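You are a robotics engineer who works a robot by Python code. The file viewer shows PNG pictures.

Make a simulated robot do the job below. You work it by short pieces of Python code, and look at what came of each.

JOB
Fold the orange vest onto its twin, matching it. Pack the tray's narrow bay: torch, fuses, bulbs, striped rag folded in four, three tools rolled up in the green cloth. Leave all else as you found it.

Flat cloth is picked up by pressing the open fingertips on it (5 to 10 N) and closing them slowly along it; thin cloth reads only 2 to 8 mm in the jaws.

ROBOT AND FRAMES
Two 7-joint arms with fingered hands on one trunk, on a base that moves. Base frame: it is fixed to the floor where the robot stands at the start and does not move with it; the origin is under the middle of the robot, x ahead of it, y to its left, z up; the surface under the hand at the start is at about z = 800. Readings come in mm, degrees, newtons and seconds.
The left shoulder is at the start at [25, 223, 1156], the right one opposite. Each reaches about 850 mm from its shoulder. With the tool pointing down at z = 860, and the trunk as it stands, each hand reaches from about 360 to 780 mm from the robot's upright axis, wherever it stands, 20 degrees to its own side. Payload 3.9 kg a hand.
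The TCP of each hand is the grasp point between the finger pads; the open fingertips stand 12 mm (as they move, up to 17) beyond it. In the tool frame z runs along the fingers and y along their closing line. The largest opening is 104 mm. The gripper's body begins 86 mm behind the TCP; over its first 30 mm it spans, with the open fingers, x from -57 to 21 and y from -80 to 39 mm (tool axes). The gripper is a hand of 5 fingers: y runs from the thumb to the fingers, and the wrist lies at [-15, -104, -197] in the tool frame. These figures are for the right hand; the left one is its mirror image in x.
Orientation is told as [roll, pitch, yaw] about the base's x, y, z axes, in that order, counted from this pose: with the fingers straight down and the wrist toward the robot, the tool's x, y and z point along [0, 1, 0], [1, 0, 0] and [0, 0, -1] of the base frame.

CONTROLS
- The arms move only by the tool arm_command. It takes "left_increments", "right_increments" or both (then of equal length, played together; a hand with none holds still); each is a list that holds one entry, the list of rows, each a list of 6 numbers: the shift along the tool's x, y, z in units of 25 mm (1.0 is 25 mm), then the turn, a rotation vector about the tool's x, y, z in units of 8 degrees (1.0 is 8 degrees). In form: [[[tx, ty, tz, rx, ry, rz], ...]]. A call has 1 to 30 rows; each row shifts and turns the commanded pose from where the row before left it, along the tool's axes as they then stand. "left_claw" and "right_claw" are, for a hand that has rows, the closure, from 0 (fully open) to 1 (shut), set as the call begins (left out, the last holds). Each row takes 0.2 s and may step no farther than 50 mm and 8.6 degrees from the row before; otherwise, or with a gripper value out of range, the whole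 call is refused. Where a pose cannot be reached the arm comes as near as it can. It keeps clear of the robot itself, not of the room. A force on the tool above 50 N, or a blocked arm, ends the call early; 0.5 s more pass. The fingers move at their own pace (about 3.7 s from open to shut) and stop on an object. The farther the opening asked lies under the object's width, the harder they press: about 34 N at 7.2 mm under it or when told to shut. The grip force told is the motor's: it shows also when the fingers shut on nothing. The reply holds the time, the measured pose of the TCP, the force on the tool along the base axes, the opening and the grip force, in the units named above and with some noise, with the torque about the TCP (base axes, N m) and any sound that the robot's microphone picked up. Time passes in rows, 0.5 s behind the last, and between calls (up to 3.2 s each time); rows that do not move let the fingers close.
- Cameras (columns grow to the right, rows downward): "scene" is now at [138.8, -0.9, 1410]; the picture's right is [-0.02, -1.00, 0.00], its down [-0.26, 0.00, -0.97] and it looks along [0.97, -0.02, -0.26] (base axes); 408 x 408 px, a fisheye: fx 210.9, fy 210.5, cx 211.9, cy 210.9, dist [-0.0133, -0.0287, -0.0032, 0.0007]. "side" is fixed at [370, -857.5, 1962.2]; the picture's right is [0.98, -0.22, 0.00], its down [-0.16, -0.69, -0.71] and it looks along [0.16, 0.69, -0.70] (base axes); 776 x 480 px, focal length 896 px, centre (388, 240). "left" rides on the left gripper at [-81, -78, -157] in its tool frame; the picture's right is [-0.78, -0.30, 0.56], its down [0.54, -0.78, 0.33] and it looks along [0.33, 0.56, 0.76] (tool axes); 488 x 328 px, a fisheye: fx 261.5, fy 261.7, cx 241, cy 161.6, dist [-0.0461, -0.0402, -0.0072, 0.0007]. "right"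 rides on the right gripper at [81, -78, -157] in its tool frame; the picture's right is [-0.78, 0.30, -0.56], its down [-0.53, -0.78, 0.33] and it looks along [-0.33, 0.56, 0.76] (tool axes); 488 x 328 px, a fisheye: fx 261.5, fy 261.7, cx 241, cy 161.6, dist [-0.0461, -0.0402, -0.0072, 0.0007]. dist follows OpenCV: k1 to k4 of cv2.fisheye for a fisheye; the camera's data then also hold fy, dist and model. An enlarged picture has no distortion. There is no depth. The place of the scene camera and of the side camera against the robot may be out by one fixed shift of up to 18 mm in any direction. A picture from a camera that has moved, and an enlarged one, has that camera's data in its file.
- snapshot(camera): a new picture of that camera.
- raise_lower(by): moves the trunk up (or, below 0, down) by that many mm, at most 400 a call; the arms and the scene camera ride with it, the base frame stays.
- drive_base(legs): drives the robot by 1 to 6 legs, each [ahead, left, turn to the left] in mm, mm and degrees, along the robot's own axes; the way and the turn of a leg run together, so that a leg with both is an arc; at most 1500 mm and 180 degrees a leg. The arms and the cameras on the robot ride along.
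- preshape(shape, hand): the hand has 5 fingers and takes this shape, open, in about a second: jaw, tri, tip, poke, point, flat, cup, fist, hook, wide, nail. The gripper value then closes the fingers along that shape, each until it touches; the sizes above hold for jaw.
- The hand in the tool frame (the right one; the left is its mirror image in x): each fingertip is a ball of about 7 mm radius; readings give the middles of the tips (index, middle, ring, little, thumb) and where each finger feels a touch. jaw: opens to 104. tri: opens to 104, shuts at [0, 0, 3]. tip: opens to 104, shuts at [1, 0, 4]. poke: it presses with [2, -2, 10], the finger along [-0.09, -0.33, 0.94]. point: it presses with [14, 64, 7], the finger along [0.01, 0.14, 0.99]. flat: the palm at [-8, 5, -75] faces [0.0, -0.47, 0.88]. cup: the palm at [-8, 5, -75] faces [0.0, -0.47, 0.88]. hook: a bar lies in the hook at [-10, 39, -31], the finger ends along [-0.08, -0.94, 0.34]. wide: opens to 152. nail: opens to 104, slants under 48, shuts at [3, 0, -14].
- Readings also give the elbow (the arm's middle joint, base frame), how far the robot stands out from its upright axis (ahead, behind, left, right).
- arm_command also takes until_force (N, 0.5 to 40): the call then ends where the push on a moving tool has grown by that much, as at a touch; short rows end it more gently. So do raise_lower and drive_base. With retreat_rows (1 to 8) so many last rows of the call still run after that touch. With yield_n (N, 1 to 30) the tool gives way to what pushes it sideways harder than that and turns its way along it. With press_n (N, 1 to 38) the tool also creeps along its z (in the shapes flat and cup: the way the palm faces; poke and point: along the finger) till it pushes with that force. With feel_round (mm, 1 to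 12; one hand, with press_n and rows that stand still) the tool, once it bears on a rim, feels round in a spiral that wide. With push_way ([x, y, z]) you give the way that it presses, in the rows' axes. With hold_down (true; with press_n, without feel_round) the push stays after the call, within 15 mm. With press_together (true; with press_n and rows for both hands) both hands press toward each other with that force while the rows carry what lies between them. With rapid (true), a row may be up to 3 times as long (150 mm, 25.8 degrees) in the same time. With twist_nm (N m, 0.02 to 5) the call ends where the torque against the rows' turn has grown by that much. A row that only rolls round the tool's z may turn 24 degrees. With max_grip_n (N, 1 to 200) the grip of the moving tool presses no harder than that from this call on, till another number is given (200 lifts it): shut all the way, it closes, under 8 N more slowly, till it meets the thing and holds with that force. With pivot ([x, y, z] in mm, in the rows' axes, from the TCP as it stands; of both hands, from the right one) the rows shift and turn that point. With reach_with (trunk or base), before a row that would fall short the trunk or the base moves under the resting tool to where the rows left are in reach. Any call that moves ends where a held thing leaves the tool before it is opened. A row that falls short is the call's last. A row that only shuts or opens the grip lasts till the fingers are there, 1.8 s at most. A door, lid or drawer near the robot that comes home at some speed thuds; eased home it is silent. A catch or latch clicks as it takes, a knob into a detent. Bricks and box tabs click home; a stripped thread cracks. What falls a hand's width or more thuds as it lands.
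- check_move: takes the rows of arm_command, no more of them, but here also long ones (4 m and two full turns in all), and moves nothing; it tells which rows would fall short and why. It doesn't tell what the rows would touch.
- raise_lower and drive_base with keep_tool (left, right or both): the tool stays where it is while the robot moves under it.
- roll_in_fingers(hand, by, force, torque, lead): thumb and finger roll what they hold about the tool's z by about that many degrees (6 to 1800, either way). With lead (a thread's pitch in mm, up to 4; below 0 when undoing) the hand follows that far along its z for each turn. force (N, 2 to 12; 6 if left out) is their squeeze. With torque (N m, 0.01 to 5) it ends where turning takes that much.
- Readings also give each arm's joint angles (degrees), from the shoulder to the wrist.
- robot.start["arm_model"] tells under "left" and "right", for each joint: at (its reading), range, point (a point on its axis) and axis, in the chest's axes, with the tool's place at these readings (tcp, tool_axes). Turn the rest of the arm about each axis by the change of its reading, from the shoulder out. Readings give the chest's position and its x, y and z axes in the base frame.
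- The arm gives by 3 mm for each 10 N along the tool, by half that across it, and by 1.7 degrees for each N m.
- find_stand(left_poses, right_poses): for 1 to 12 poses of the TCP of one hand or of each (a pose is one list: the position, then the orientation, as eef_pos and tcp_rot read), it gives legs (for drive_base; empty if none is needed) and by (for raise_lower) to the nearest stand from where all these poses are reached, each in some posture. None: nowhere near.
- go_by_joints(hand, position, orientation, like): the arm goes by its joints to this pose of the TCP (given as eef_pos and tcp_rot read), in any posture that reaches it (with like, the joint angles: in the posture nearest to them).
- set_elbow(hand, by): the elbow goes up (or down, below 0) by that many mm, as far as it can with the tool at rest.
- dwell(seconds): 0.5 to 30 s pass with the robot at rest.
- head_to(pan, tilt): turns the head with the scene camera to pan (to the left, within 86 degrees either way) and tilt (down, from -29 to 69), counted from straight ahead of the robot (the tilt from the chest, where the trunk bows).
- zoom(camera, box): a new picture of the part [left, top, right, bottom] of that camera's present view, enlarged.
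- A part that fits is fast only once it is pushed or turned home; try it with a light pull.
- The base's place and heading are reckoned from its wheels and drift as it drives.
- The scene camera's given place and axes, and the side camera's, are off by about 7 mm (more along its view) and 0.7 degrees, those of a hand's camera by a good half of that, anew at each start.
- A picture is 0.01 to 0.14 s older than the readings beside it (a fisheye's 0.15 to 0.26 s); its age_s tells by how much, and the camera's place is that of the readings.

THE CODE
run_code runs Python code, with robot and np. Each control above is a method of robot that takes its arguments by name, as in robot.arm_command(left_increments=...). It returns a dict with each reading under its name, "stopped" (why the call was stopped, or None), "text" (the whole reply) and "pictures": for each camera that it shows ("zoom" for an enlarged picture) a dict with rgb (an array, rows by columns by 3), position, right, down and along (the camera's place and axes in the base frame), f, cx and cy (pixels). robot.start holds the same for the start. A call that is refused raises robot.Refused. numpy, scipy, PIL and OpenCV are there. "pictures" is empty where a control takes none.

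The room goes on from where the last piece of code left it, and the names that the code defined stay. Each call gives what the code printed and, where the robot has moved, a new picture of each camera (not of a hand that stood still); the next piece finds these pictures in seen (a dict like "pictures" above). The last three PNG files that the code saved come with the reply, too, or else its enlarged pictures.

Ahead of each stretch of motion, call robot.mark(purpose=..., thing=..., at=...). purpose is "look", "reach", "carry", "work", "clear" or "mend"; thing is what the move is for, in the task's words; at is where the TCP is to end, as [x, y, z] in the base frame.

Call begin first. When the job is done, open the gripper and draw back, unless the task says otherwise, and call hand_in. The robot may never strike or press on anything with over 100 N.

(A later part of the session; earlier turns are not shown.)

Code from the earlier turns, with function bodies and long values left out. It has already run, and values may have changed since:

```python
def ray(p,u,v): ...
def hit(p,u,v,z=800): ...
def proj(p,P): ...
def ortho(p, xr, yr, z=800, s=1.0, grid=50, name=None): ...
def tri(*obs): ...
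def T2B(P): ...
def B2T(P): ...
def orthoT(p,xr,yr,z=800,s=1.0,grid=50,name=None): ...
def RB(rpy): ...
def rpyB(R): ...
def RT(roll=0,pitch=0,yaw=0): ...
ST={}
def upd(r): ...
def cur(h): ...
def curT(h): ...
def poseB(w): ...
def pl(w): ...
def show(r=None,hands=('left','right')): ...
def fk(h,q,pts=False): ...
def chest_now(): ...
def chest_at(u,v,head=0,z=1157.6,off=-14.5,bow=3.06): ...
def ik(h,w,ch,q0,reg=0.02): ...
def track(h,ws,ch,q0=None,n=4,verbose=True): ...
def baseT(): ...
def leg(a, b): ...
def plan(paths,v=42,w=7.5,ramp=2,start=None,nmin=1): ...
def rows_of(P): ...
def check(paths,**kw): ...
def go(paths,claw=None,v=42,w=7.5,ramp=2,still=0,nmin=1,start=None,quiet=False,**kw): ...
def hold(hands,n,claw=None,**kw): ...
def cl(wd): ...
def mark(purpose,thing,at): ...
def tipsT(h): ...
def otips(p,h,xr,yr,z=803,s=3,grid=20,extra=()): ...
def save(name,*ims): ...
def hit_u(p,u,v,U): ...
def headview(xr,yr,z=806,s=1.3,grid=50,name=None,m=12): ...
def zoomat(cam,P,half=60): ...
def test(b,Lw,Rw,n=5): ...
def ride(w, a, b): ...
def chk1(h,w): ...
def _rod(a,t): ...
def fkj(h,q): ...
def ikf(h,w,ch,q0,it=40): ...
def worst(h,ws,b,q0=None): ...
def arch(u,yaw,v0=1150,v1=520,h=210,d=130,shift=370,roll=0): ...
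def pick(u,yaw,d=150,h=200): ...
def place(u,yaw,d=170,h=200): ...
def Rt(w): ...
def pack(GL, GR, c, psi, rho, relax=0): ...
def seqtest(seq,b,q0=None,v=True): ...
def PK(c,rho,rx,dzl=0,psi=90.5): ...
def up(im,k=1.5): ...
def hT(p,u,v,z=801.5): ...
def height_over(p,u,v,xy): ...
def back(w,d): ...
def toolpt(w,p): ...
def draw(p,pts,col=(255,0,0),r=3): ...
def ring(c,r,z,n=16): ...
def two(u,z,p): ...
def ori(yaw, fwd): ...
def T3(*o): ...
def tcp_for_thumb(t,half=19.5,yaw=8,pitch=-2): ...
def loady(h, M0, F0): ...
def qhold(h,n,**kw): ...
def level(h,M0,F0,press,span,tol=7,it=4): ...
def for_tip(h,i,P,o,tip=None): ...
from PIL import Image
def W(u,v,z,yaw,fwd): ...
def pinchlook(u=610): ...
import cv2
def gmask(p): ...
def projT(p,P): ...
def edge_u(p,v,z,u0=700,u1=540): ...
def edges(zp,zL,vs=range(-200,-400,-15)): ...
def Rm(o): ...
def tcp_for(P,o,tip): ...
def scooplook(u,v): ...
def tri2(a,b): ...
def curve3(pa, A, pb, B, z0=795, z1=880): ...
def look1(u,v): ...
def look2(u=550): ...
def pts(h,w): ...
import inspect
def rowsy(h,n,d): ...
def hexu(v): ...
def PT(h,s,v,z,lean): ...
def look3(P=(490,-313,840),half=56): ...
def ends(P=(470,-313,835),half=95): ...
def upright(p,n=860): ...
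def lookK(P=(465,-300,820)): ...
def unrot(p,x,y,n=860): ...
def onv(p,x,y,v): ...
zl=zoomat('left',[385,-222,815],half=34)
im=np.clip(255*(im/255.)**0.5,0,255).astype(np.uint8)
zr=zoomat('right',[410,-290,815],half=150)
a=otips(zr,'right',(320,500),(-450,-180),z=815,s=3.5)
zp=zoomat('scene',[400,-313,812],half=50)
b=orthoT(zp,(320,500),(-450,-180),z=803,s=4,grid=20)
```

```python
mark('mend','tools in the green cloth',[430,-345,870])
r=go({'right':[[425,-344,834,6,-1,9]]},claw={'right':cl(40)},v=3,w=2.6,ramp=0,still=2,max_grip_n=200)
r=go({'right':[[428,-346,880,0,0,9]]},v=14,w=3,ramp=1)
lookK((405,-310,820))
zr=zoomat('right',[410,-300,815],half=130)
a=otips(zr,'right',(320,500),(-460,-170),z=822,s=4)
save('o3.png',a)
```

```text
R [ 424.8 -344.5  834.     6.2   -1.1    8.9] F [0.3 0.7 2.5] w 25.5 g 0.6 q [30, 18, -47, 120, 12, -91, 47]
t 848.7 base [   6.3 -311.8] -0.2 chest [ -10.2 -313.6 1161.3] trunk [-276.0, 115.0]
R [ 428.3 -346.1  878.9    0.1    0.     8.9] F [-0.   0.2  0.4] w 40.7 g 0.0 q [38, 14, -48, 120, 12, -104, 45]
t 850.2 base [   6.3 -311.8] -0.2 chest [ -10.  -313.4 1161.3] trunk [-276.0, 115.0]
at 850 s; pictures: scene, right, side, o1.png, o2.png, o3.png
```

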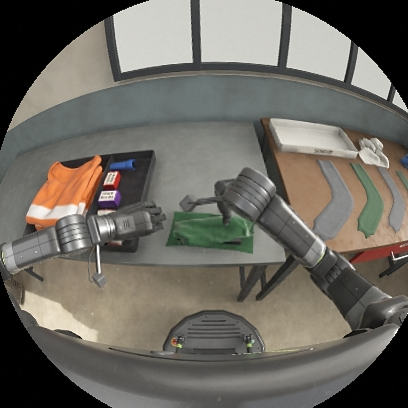

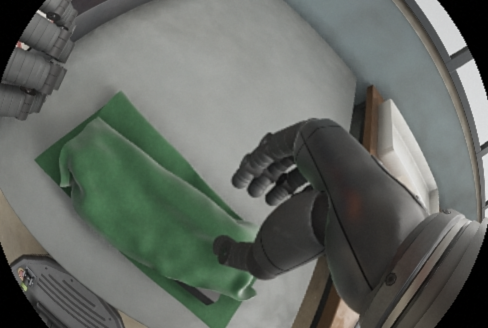

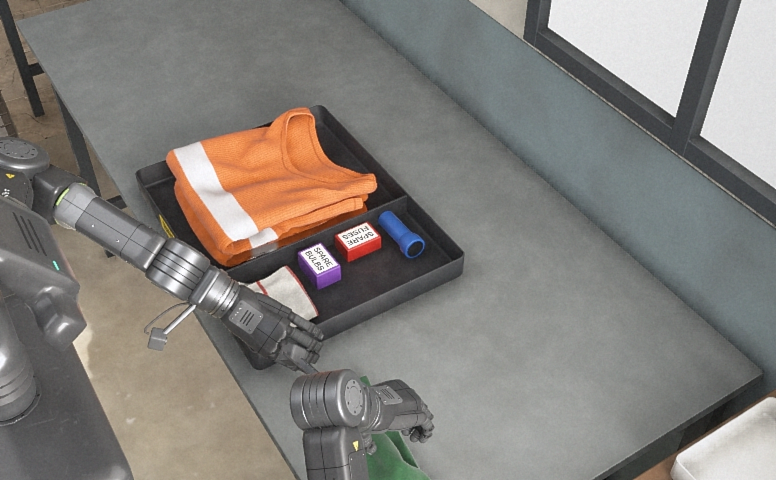

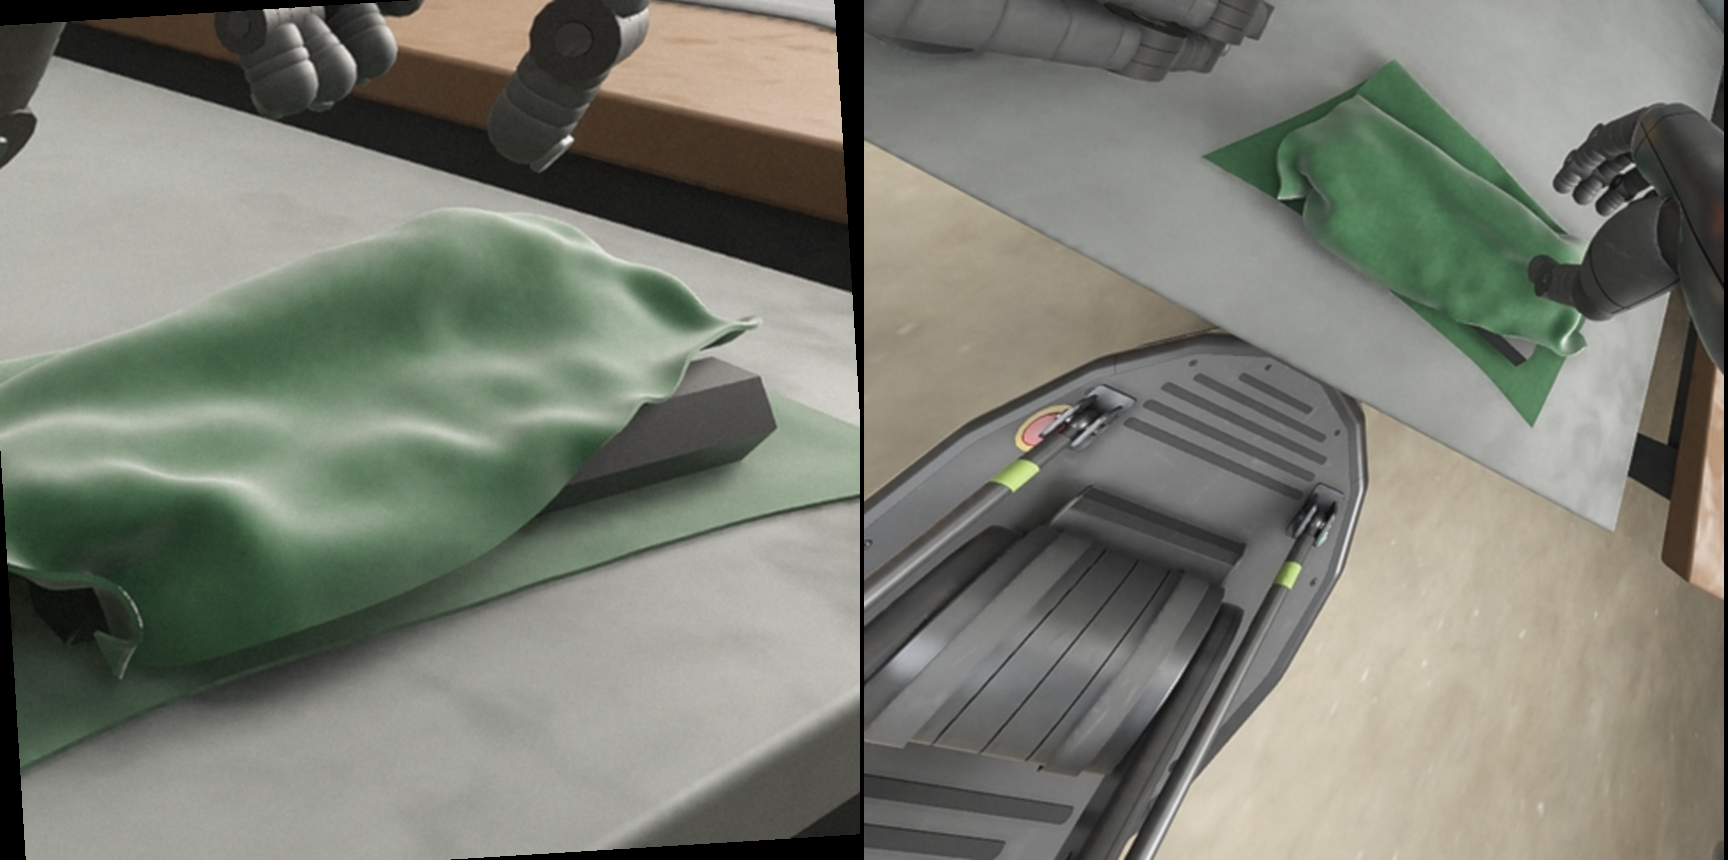

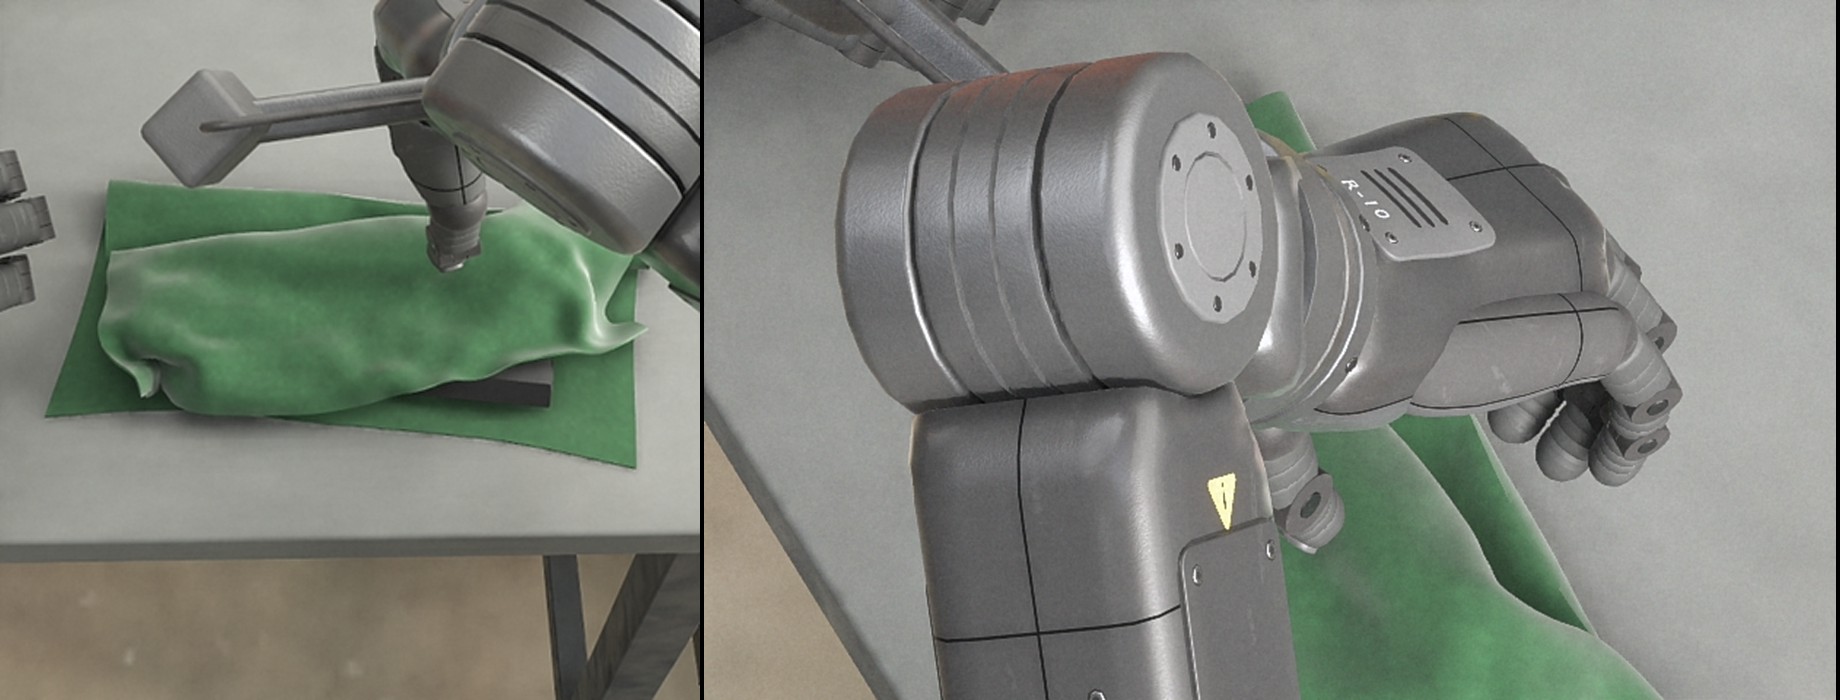

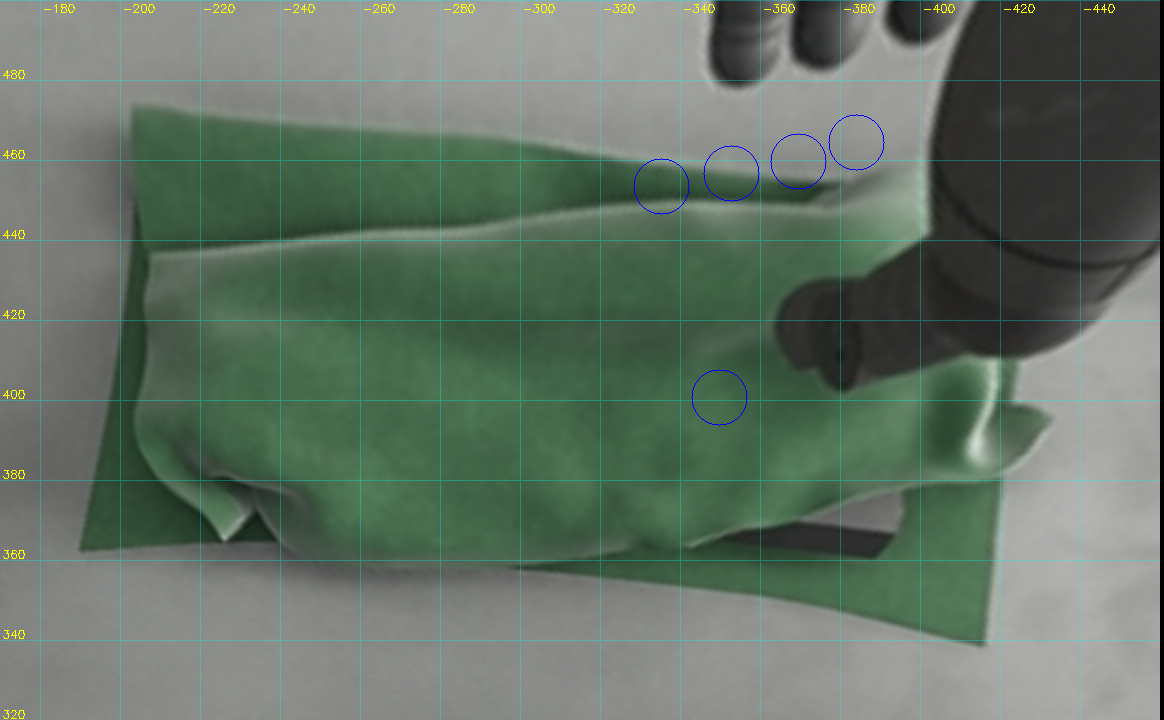

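```python
import time
try:
    import numba; print('numba')
except Exception as e: print('no numba')
def mk(Lin,tools,Ltot=297,h=5.0):
    # cloth along s; inner flap on the -s side; bottom clamped from s=0 to s=sb
    sb=tools['sb']; n=int(round(Ltot/h)); s=-(Lin+6)+h*np.arange(n+1)
    X=np.stack([s,np.full(n+1,0.6)],1); fixed=(s>=-1)&(s<=sb+1)
    return X,fixed
def wrap_inner(X,fixed,path):
    i0=np.where(fixed)[0][0]; path=np.vstack([X[i0],path]); d=np.r_[0,np.cumsum(np.linalg.norm(np.diff(path,axis=0),axis=1))]
    for k in range(1,i0+1): X[i0-k]=[np.interp(5*k,d,path[:,0]),np.interp(5*k,d,path[:,1])]
    return X
def sim(X,fixed,tools,c,mu,T,drive=None,dt=1.5e-4,h=5.0,selfc=True,snaps=0,damp=8):
    w=9810.; B=w*c**3; EA=2.5e8; m=h; kc=1.5e7; X=X.copy(); V=np.zeros_like(X); n=len(X); out=[]
    caps=tools['caps']; ns=int(T/dt); I=J=None
    for it in range(ns):
        e=X[1:]-X[:-1]; L=np.hypot(e[:,0],e[:,1]); t=e/L[:,None]; nr=np.stack([-t[:,1],t[:,0]],1)
        dv=V[1:]-V[:-1]; fs=(EA*(L-h)/h+6e3*(dv*t).sum(1))
        th=np.arctan2(t[:-1,0]*t[1:,1]-t[:-1,1]*t[1:,0],(t[:-1]*t[1:]).sum(1))
        om=(dv*nr).sum(1)/L; M=B/h*(th+2.5e-4*(om[1:]-om[:-1])); Mp=np.r_[0,M,0]
        q=(Mp[:-1]-Mp[1:])/L
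        f=fs[:,None]*t+q[:,None]*nr
        F=np.zeros_like(X); F[:-1]+=f; F[1:]-=f; F[:,1]-=w*h; F-=damp*m*V
        def cont(idx,nn,pen,vr,mu_,me):
            N=np.maximum(kc*pen-4e3*(vr*nn).sum(1),0); tt=np.stack([-nn[:,1],nn[:,0]],1); vt=(vr*tt).sum(1)
            ft=-np.clip(vt*me/dt*0.6,-mu_*N,mu_*N); return N[:,None]*nn+ft[:,None]*tt
        k=np.where(X[:,1]<0.6)[0]
        if len(k): F[k]+=cont(k,np.tile([0,1.],(len(k),1)),0.6-X[k,1],V[k],0.5,m)
        for a,b,r in caps:
            ab=b-a; tt=np.clip((X-a)@ab/max(ab@ab,1e-9),0,1); d=X-(a+tt[:,None]*ab); dn=np.hypot(d[:,0],d[:,1]); k=np.where(dn<r+0.6)[0]
            if len(k): F[k]+=cont(k,d[k]/dn[k,None],r+0.6-dn[k],V[k],0.5,m)
        if selfc:
            if it%25==0:
                mid=(X[1:]+X[:-1])/2; D=np.hypot(X[:,None,0]-mid[None,:,0],X[:,None,1]-mid[None,:,1])
                ii,jj=np.indices(D.shape); I,J=np.where((D<8)&((ii-jj>2)|(jj-ii>1)))
            if len(I):
                u_=np.clip(((X[I]-X[J])*t[J]).sum(1)/L[J],0,1); d=X[I]-X[J]-u_[:,None]*e[J]; dn=np.hypot(d[:,0],d[:,1]); k=np.where(dn<1.6)[0]
                if len(k):
                    i_,j_,uu=I[k],J[k],u_[k,None]; vr=V[i_]-V[j_]*(1-uu)-V[j_+1]*uu
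                    g=0.5*cont(k,d[k]/np.maximum(dn[k,None],1e-6),1.6-dn[k],vr,mu,m*0.5)
                    np.add.at(F,i_,g); np.add.at(F,j_,-g*(1-uu)); np.add.at(F,j_+1,-g*uu)
        V+=dt*F/m; V[fixed]=0
        if drive is not None:
            i,p=drive(it*dt/T); V[i]=np.clip((p-X[i])/0.004,-600,600)
        X+=dt*V
        if snaps and (it+1)%(ns//snaps)==0: out.append(X.copy())
    return X,out
A=lambda *a: np.array(a,float)
TS={'sb':24,'caps':[(A(0,11),A(0,11),9.8),(A(-3.5,25),A(3.5,25),5),(A(22,11.5),A(22,11.5),10.5)]}
pathS=A([-7,1.5],[-11.5,7],[-11.5,14],[-10,28],[-6,31.5],[6,31.5],[29,21],[45,8],[55,2.6],[120,2.6])
t0=time.time(); res={}
for c in (18,22):
    for Lin in (95,105,115):
        X,fx=mk(Lin,TS); X=wrap_inner(X,fx,pathS); X,_=sim(X,fx,TS,c,0.8,0.7); res[c,Lin]=X
        print(c,Lin,'end',np.round(X[0],1),round(time.time()-t0))
def draw(Xs,tools,xr=(-130,180),zr=(-5,130),s=2.2,lab=''):
    im=np.full((int((zr[1]-zr[0])*s),int((xr[1]-xr[0])*s),3),255,np.uint8); P=lambda p:(int((p[0]-xr[0])*s),int((zr[1]-p[1])*s))
    for a,b,r in tools['caps']: cv2.line(im,P(a),P(b),(120,120,120),int(2*r*s))
    for k,X in enumerate(Xs):
        col=(int(200*(1-(k+1)/len(Xs))),140,int(220*(1-(k+1)/len(Xs))))
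        cv2.polylines(im,[np.array([P(p) for p in X])],False,col,1 if k<len(Xs)-1 else 2,cv2.LINE_AA); cv2.circle(im,P(X[0]),3,(255,0,0),-1)
    cv2.putText(im,lab,(5,14),0,0.5,(0,0,0),1); return im
Image.fromarray(np.vstack([np.hstack([draw([res[c,L]],TS,zr=(-5,70),lab='c%d L%d'%(c,L)) for c in (18,22)]) for L in (95,105,115)])).save('o1.png')
```

```text
no numba
18 95 end [43.1  2.2] 1
18 105 end [54.7  2.2] 3
18 115 end [65.9  2.2] 4
22 95 end [44.7  4.4] 6
22 105 end [54.4  2.2] 7
22 115 end [65.6  2.2] 9
at 850 s; pictures: o1.png
```

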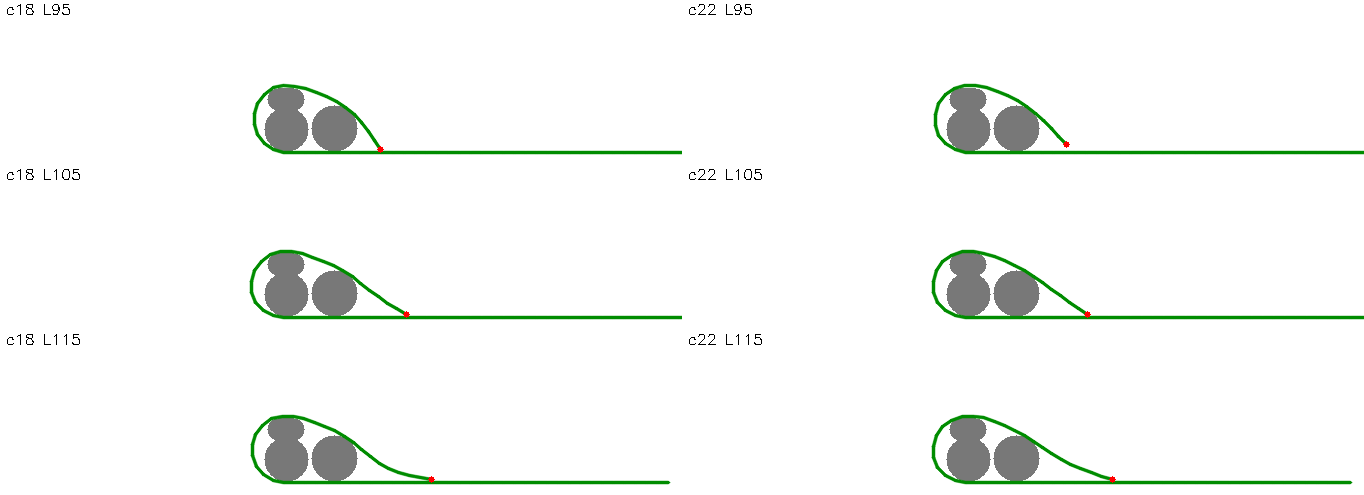

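```python
src=inspect.getsource(sim).replace("V[k],0.5,m)\n        if selfc","V[k],MUT,m)\n        if selfc")
print('MUT' in src); exec(src)
TS0={'sb':24,'caps':[(A(2,11.5),A(2,11.5),10.5),(A(24,11),A(24,11),9.8),(A(20.5,25),A(27.5,25),5)]}
pathS0=A([-5,1.5],[-10,7],[-10,16],[-5,22],[18,31.5],[31,31.5],[62,2.6],[120,2.6])
TF={'sb':44,'caps':[(A(0,11),A(0,11),9.8),(A(22,11.5),A(22,11.5),10.5),(A(38,6.5),A(45,6.5),5)]}
pathF=A([-7,1.5],[-11.5,7],[-11.5,14],[-6,22],[24,23.5],[48,13],[62,2.6],[120,2.6])
MUT=0.03; ims=[]; t0=time.time()
for Lin in (85,95,105,115):
    row=[]
    for nm,T_,P_ in (("S'",TS,pathS),('S',TS0,pathS0),('F',TF,pathF)):
        Xs=[]
        for c in (18,22):
            X,fx=mk(Lin,T_); X=wrap_inner(X,fx,P_); X,_=sim(X,fx,T_,c,0.05,1.3,damp=4); Xs.append(X)
            print(nm,c,Lin,np.round(X[0]),end=' | ')
        row.append(draw(Xs,T_,xr=(-130,120),zr=(-5,70),lab='%s L%d'%(nm,Lin)))
    print(); ims.append(np.hstack(row))
Image.fromarray(np.vstack(ims)).save('o1.png'); print(time.time()-t0)
```

```text
True
S' 18 85 [-91.   1.] | S' 22 85 [-91.   1.] | S 18 85 [49. 12.] | S 22 85 [-91.   1.] | F 18 85 [50. 10.] | F 22 85 [50. 10.] | 
S' 18 95 [44.  4.] | S' 22 95 [45.  6.] | S 18 95 [54.  2.] | S 22 95 [53.  8.] | F 18 95 [63.  2.] | F 22 95 [58.  4.] | 
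S' 18 105 [54.  2.] | S' 22 105 [49.  2.] | S 18 105 [67.  2.] | S 22 105 [61.  2.] | F 18 105 [68.  2.] | F 22 105 [69.  2.] | 
S' 18 115 [65.  2.] | S' 22 115 [61.  2.] | S 18 115 [77.  2.] | S 22 115 [74.  2.] | F 18 115 [83.  2.] | F 22 115 [79.  2.] | 
63.35734820365906
at 850 s; pictures: o1.png
```

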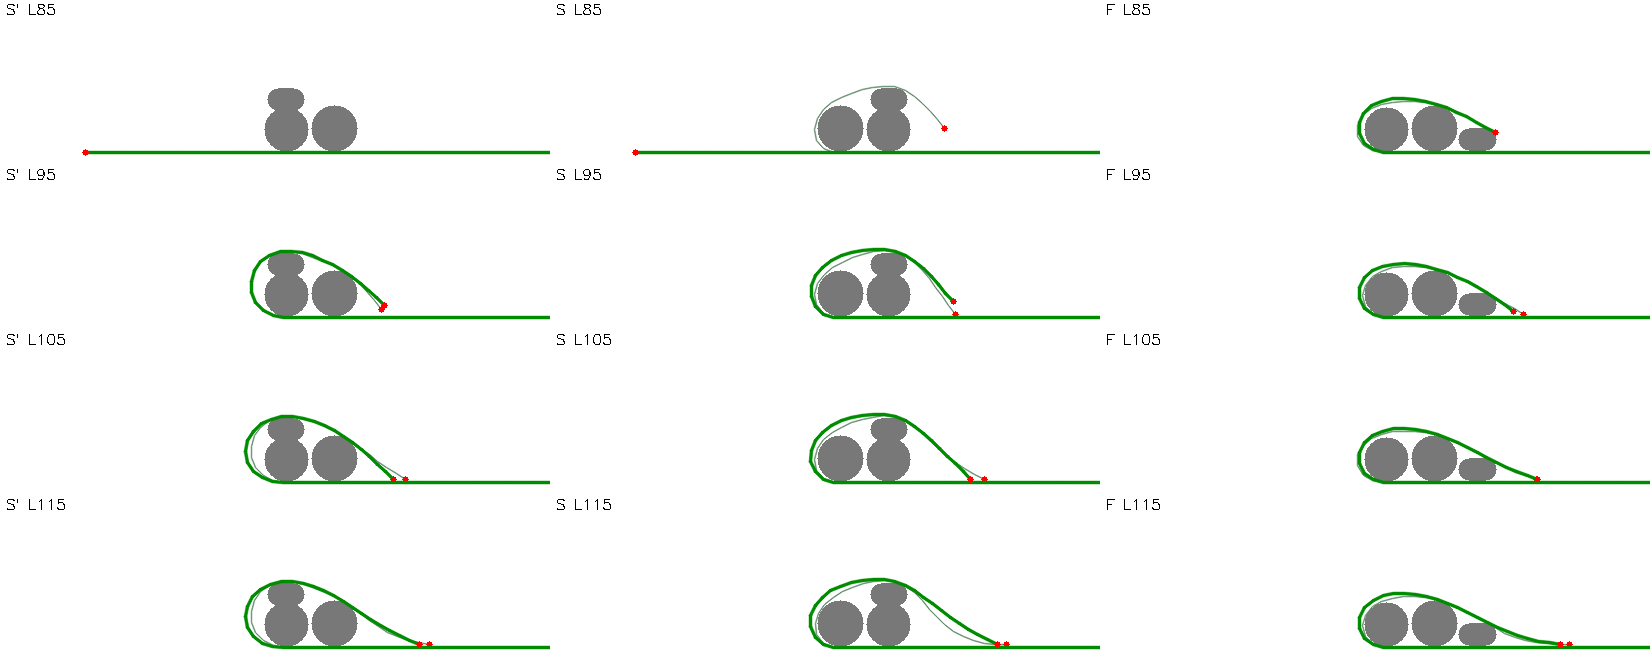

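```python
MUT=0.4; ims=[]; t0=time.time()
def outer_path(T_,X,fx,hull):
    i1=np.where(fx)[0][-1]; ip=len(X)-4; Lf=(ip-i1)*5.0-5
    pts_=[X[i1].copy()]+[np.array(p,float) for p in hull]; out=[]; used=0; a0=0
    for k,p in enumerate(pts_):
        if k: used+=np.linalg.norm(p-pts_[k-1])
        if k<len(pts_)-1:
            d=pts_[k+1]-p; a1=np.arctan2(d[1],d[0])%(2*np.pi)
        else: a1=np.radians(205)
        for a in np.linspace(a0,a1,12): out.append(p+(Lf-used)*A(np.cos(a),np.sin(a)))
        a0=a1
    out=np.array(out); out[:,1]=np.maximum(out[:,1],3); out=np.vstack([X[ip],out[1:]])
    d=np.r_[0,np.cumsum(np.linalg.norm(np.diff(out,axis=0),axis=1))]
    return lambda f:(ip,A(np.interp(min(1,f*1.1)*d[-1],d,out[:,0]),np.interp(min(1,f*1.1)*d[-1],d,out[:,1])))
for nm,T_,P_,Ls,hull in (("S'",TS,pathS,(95,105),[(35,6),(35,19),(8,34),(-10,34)]),('F',TF,pathF,(85,95),[(53,4),(51,14),(26,26),(-8,26)])):
    for Lin in Ls:
        row=[]
        for mu in (0.4,1.0):
            X,fx=mk(Lin,T_); X=wrap_inner(X,fx,P_); X,_=sim(X,fx,T_,18,mu,0.4)
            X,sn=sim(X,fx,T_,18,mu,2.0,drive=outer_path(T_,X,fx,hull),snaps=8)
            row.append(draw(sn,T_,xr=(-100,130),zr=(-5,60),s=3.6,lab='%s L%d mu %.1f'%(nm,Lin,mu)))
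        ims.append(np.hstack(row))
Image.fromarray(np.vstack(ims)).save('o1.png'); print(time.time()-t0)
```

```text
42.59690046310425
at 850 s; pictures: o1.png
```

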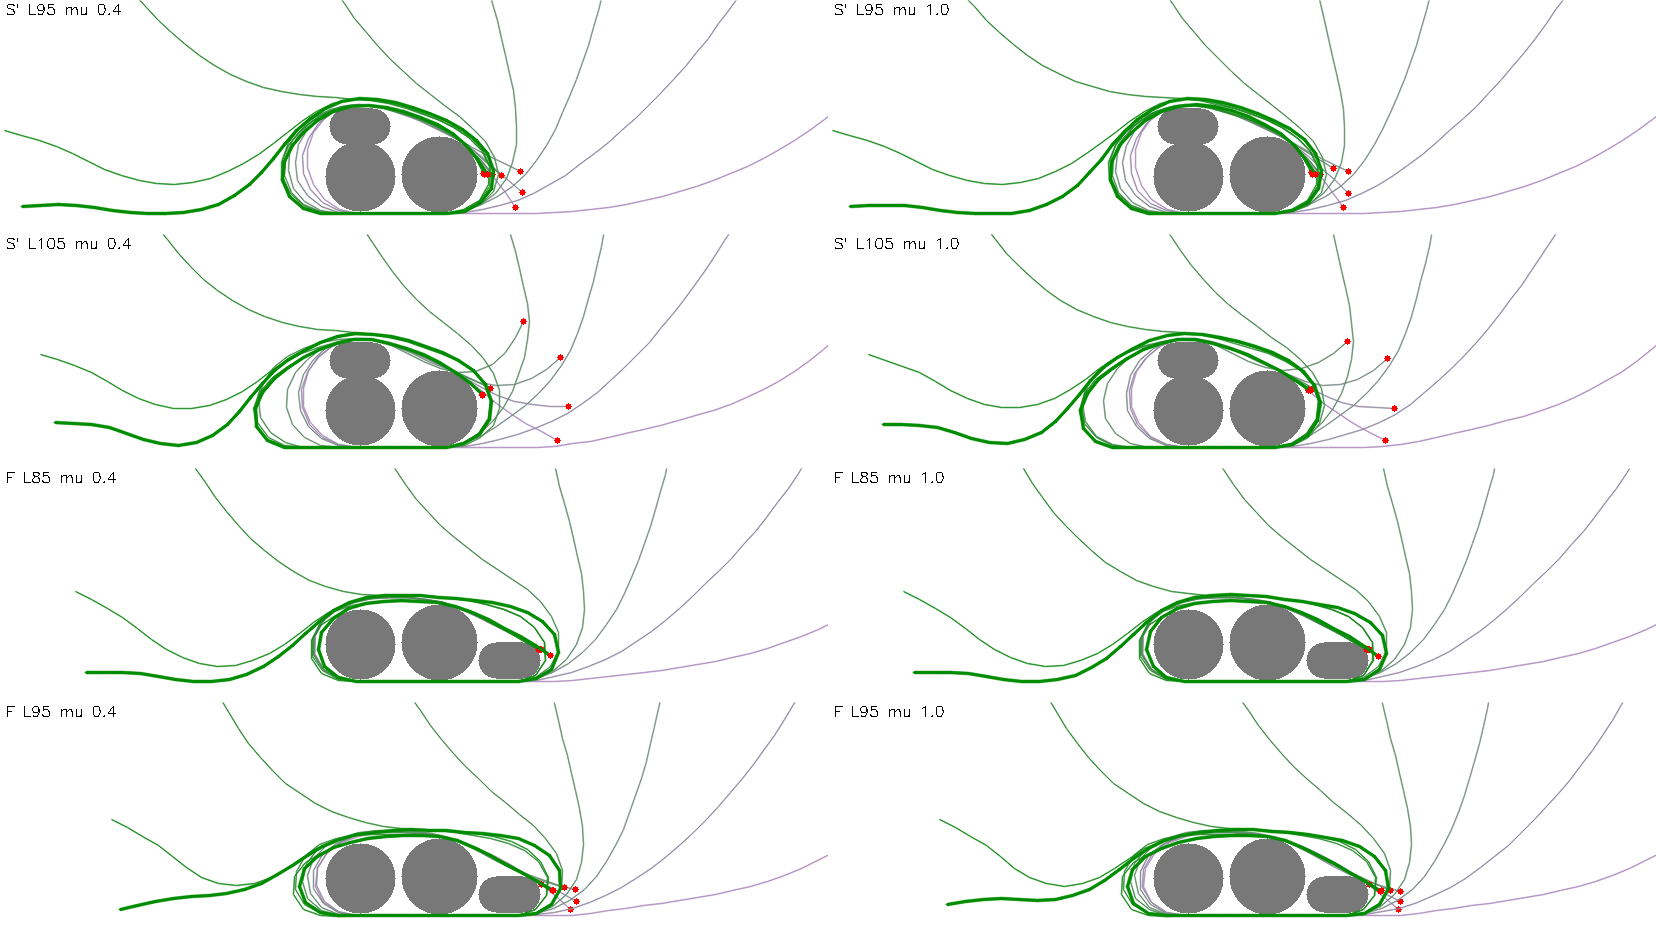

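```python
zl=zoomat('left',[378,-222,815],half=32); zr=zoomat('right',[378,-222,815],half=32)
zl2=zoomat('left',[392,-415,825],half=20); zr2=zoomat('right',[392,-415,825],half=34)
zp=zoomat('scene',[378,-222,815],half=14); zp2=zoomat('scene',[392,-415,825],half=14)
f=lambda p:np.clip(255*(np.array(Image.fromarray(p['rgb']).resize((600,600),Image.LANCZOS))/255.)**0.75,0,255).astype(np.uint8)
Image.fromarray(np.vstack([np.hstack([f(zl),f(zr),f(zp)]),np.hstack([f(zl2),f(zr2),f(zp2)])])).save('o1.png')
```

```text
at 850 s; pictures: o1.png
```

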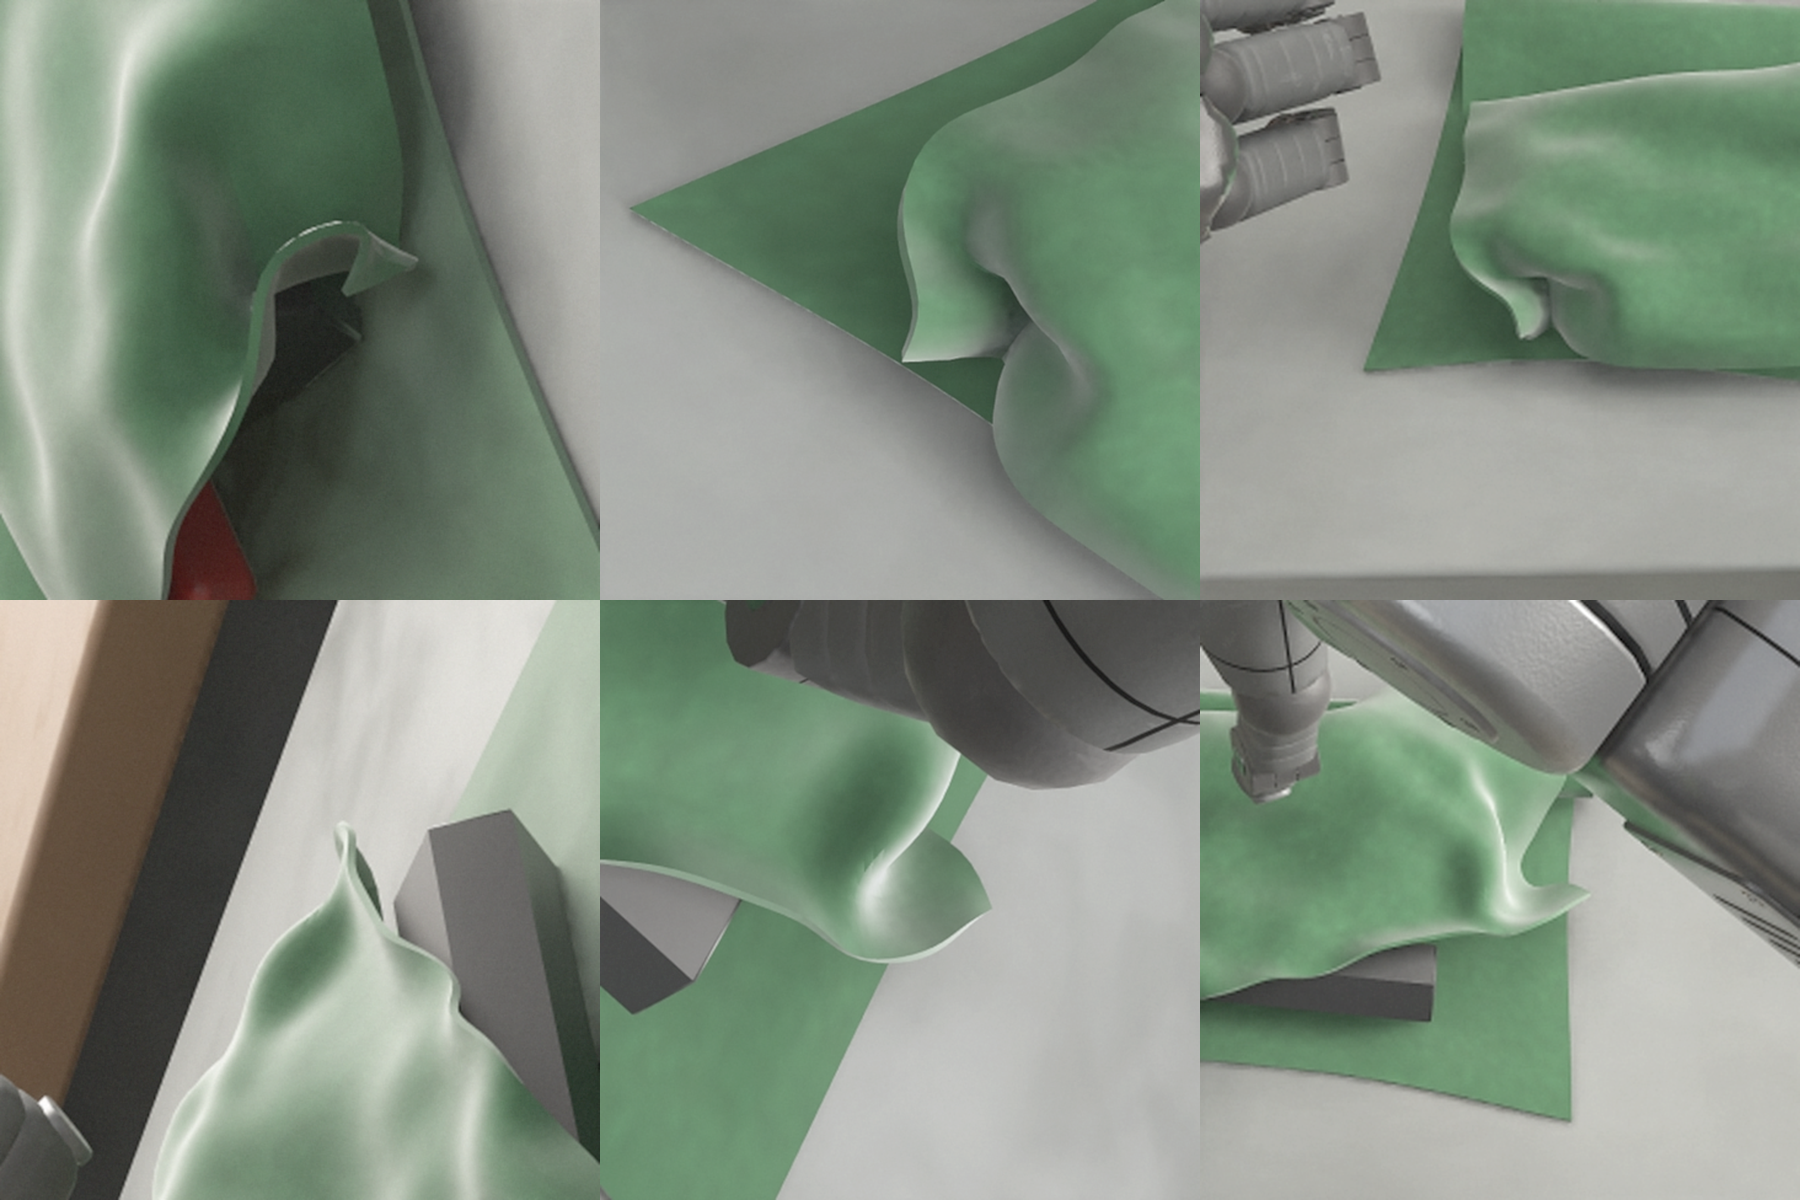

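```python
k=488/600; kp=408/600
print('R tip',T3((zl2,343*k,225*k),(zr2,390*k,308*k)),T3((zr2,390*k,308*k),(zp2,388*kp,293*kp)))
print('R bowl',T3((zr2,290*k,360*k),(zp2,310*kp,334*kp)))
print('R rib',T3((zr2,300*k,255*k),(zp2,300*kp,255*kp)),T3((zr2,345*k,170*k),(zp2,288*kp,200*kp)))
print('hex R top near',T3((zl2,512*k,212*k),(zr2,95*k,380*k)),'top far',hT(zl2,430*k,229*k,820))
for q in ((350,226),(368,236),(310,230)):
    print('L tip',q,T3((zl,q[0]*k,q[1]*k),(zr,305*k,358*k)))
print('L side',T3((zl,255*k,320*k),(zr,302*k,215*k)))
print('hex L',hT(zl,360*k,338*k,803),'knife butt',hT(zl,253*k,580*k,803), hT(zl,253*k,580*k,812))
```

```text
R tip (array([ 393.9, -442.2,  812.7]), array([4.4, 4.4])) (array([ 398.4, -439.8,  814.1]), array([1.2, 1.2]))
R bowl (array([ 380.4, -415.8,  828.3]), array([0.5, 0.5]))
R rib (array([ 394.5, -411.2,  835.1]), array([4.8, 4.8])) (array([ 405.2, -407.9,  843.2]), array([5.5, 5.5]))
hex R top near (array([ 366.7, -405.8,  803.9]), array([3.2, 3.2])) top far [ 363.6 -395.1  820. ]
L tip (350, 226) (array([ 365.7, -224.3,  814.8]), array([0.9, 0.9]))
L tip (368, 236) (array([ 366. , -223.7,  812.5]), array([0.8, 0.8]))
L tip (310, 230) (array([ 366. , -224.6,  818.9]), array([0.2, 0.2]))
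L side (array([ 375.9, -214.2,  825.4]), array([4.8, 4.8]))
hex L [ 381.3 -223.7  803. ] knife butt [ 411.1 -209.7  803. ] [ 399.3 -202.2  812. ]
at 850 s; pictures: none, as the robot has not moved
```

```python
mark('mend','green cloth, flap corner',[394,-421,819])
r=go({'right':[[402,-405,866,0,0,6],[394,-421,842,0,0,5]]},claw={'right':cl(42)},v=24,ramp=1)
r=go({'right':[[394,-421,819,0,0,5]]},v=5,ramp=0,until_force=2)
zr=zoomat('right',[392,-415,820],half=75); zl=zoomat('left',[392,-415,820],half=26)
zp=zoomat('scene',[392,-415,820],half=20)
save('o1.png',up(zr['rgb'],620/488),upright(zl,620),up(zp['rgb'],620/408))
```

```text
R [ 393.4 -420.7  842.1   -0.2    0.2    5.1] F [0.3 0.1 0.5] w 43.5 g 0.1 q [27, 27, -44, 130, 12, -99, 48]
t 852.0 base [   6.3 -311.8] -0.2 chest [ -10.3 -313.9 1161.4] trunk [-276.0, 115.0]
R [ 394.5 -421.   819.5   -0.2    0.2    5.1] F [ 0.1 -0.4  0.8] w 41.9 g 0.1 q [24, 28, -45, 128, 10, -95, 48]
t 854.1 base [   6.3 -311.8] -0.2 chest [ -10.4 -314.  1161.4] trunk [-276.0, 115.0]
at 854 s; pictures: scene, right, side, o1.png
```

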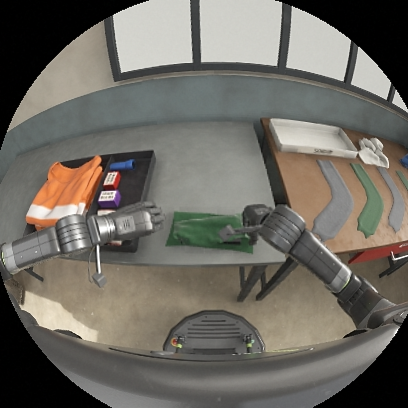

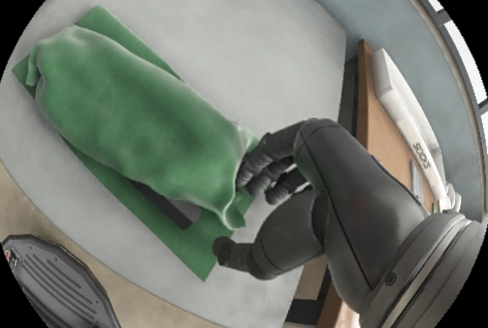

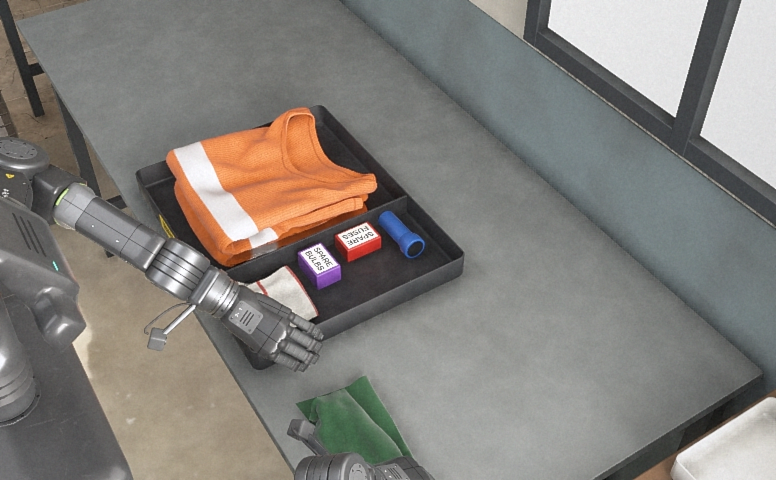

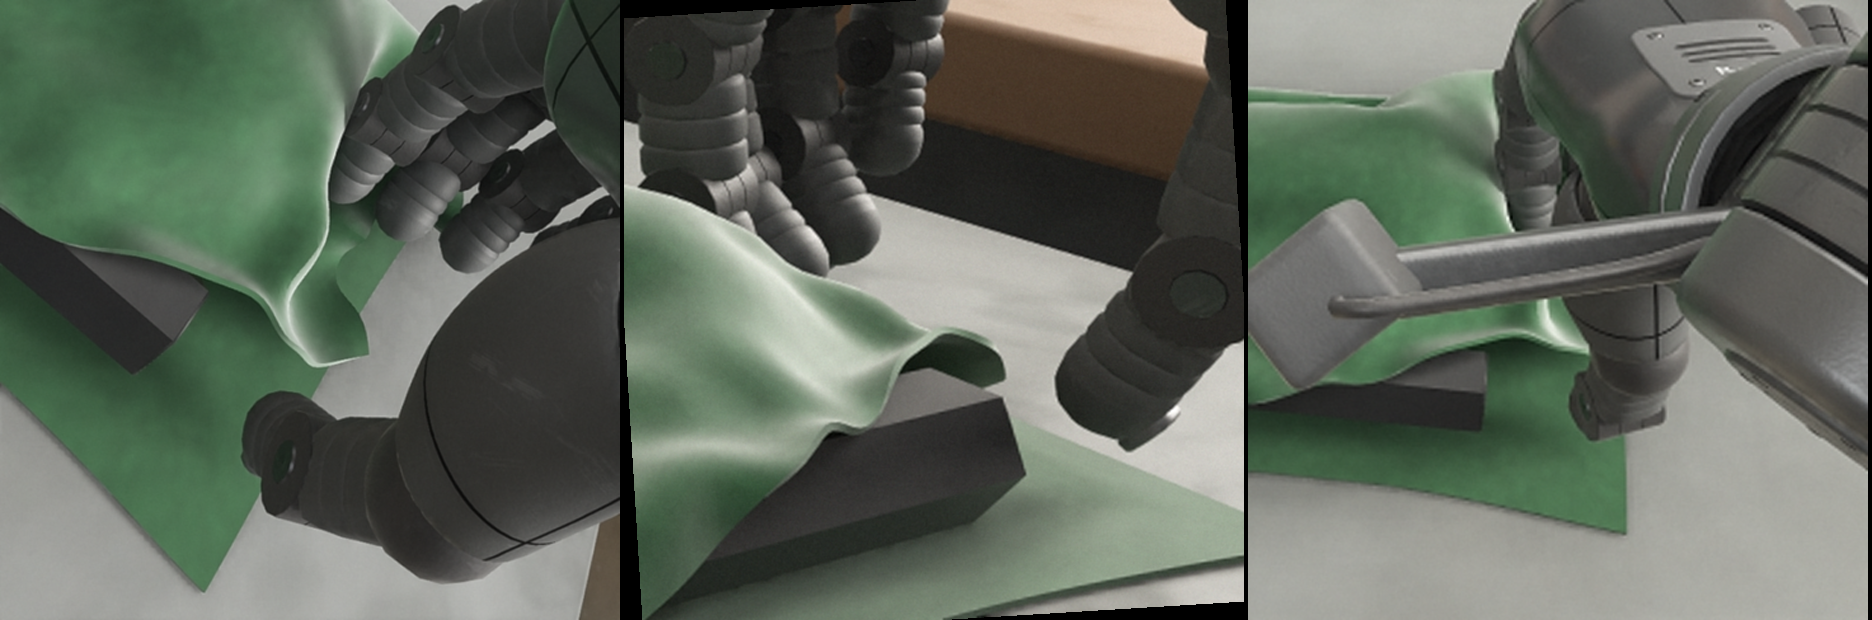

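```python
r=go({'right':[[393,-419,816,0,0,5]]},v=3,ramp=0)
r=hold(['right'],8,claw={'right':1.0})
print(ST['right_fingertips'],ST['right_touch'])
r=go({'right':[[398,-421,850,0,0,5]]},v=9,ramp=1)
zr=zoomat('right',[398,-410,838],half=95); zl=zoomat('left',[395,-380,835],half=45)
zp=zoomat('scene',[400,-330,820],half=46)
save('o1.png',up(zr['rgb'],620/488),upright(zl,620),up(zp['rgb'],620/408))
```

```text
R [ 393.2 -419.   815.8    0.2   -0.4    5. ] F [ 0.4 -0.8  0.8] w 43.5 g 0.2 q [24, 28, -45, 128, 9, -93, 48]
t 854.9 base [   6.3 -311.8] -0.2 chest [ -10.4 -314.1 1161.4] trunk [-276.0, 115.0]
R [ 393.  -418.6  815.8    0.2   -0.4    5.1] F [ 0.3 -0.2  1. ] w 0.0 g 34.6 q [24, 28, -45, 128, 9, -93, 48]
t 859.1 base [   6.3 -311.8] -0.2 chest [ -10.5 -314.  1161.4] trunk [-276.0, 115.0]
[[5.6, 2.9, 4.3], [-9.8, 2.9, 4.8], [-28.1, -0.3, -0.2], [-43.4, 0.9, -11.2], [-1.3, -7.1, 3.6]] [[8.6, 1.8, -9.7], None, None, None, [-0.5, -16.9, -1.5]]
R [ 398.6 -420.8  849.8    0.2    0.2    4.7] F [-0.1 -0.2  0.2] w 0.0 g 33.8 q [28, 27, -43, 130, 13, -100, 47]
t 860.5 base [   6.3 -311.8] -0.2 chest [ -10.3 -313.9 1161.4] trunk [-276.0, 115.0]
at 861 s; pictures: scene, right, side, o1.png
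```

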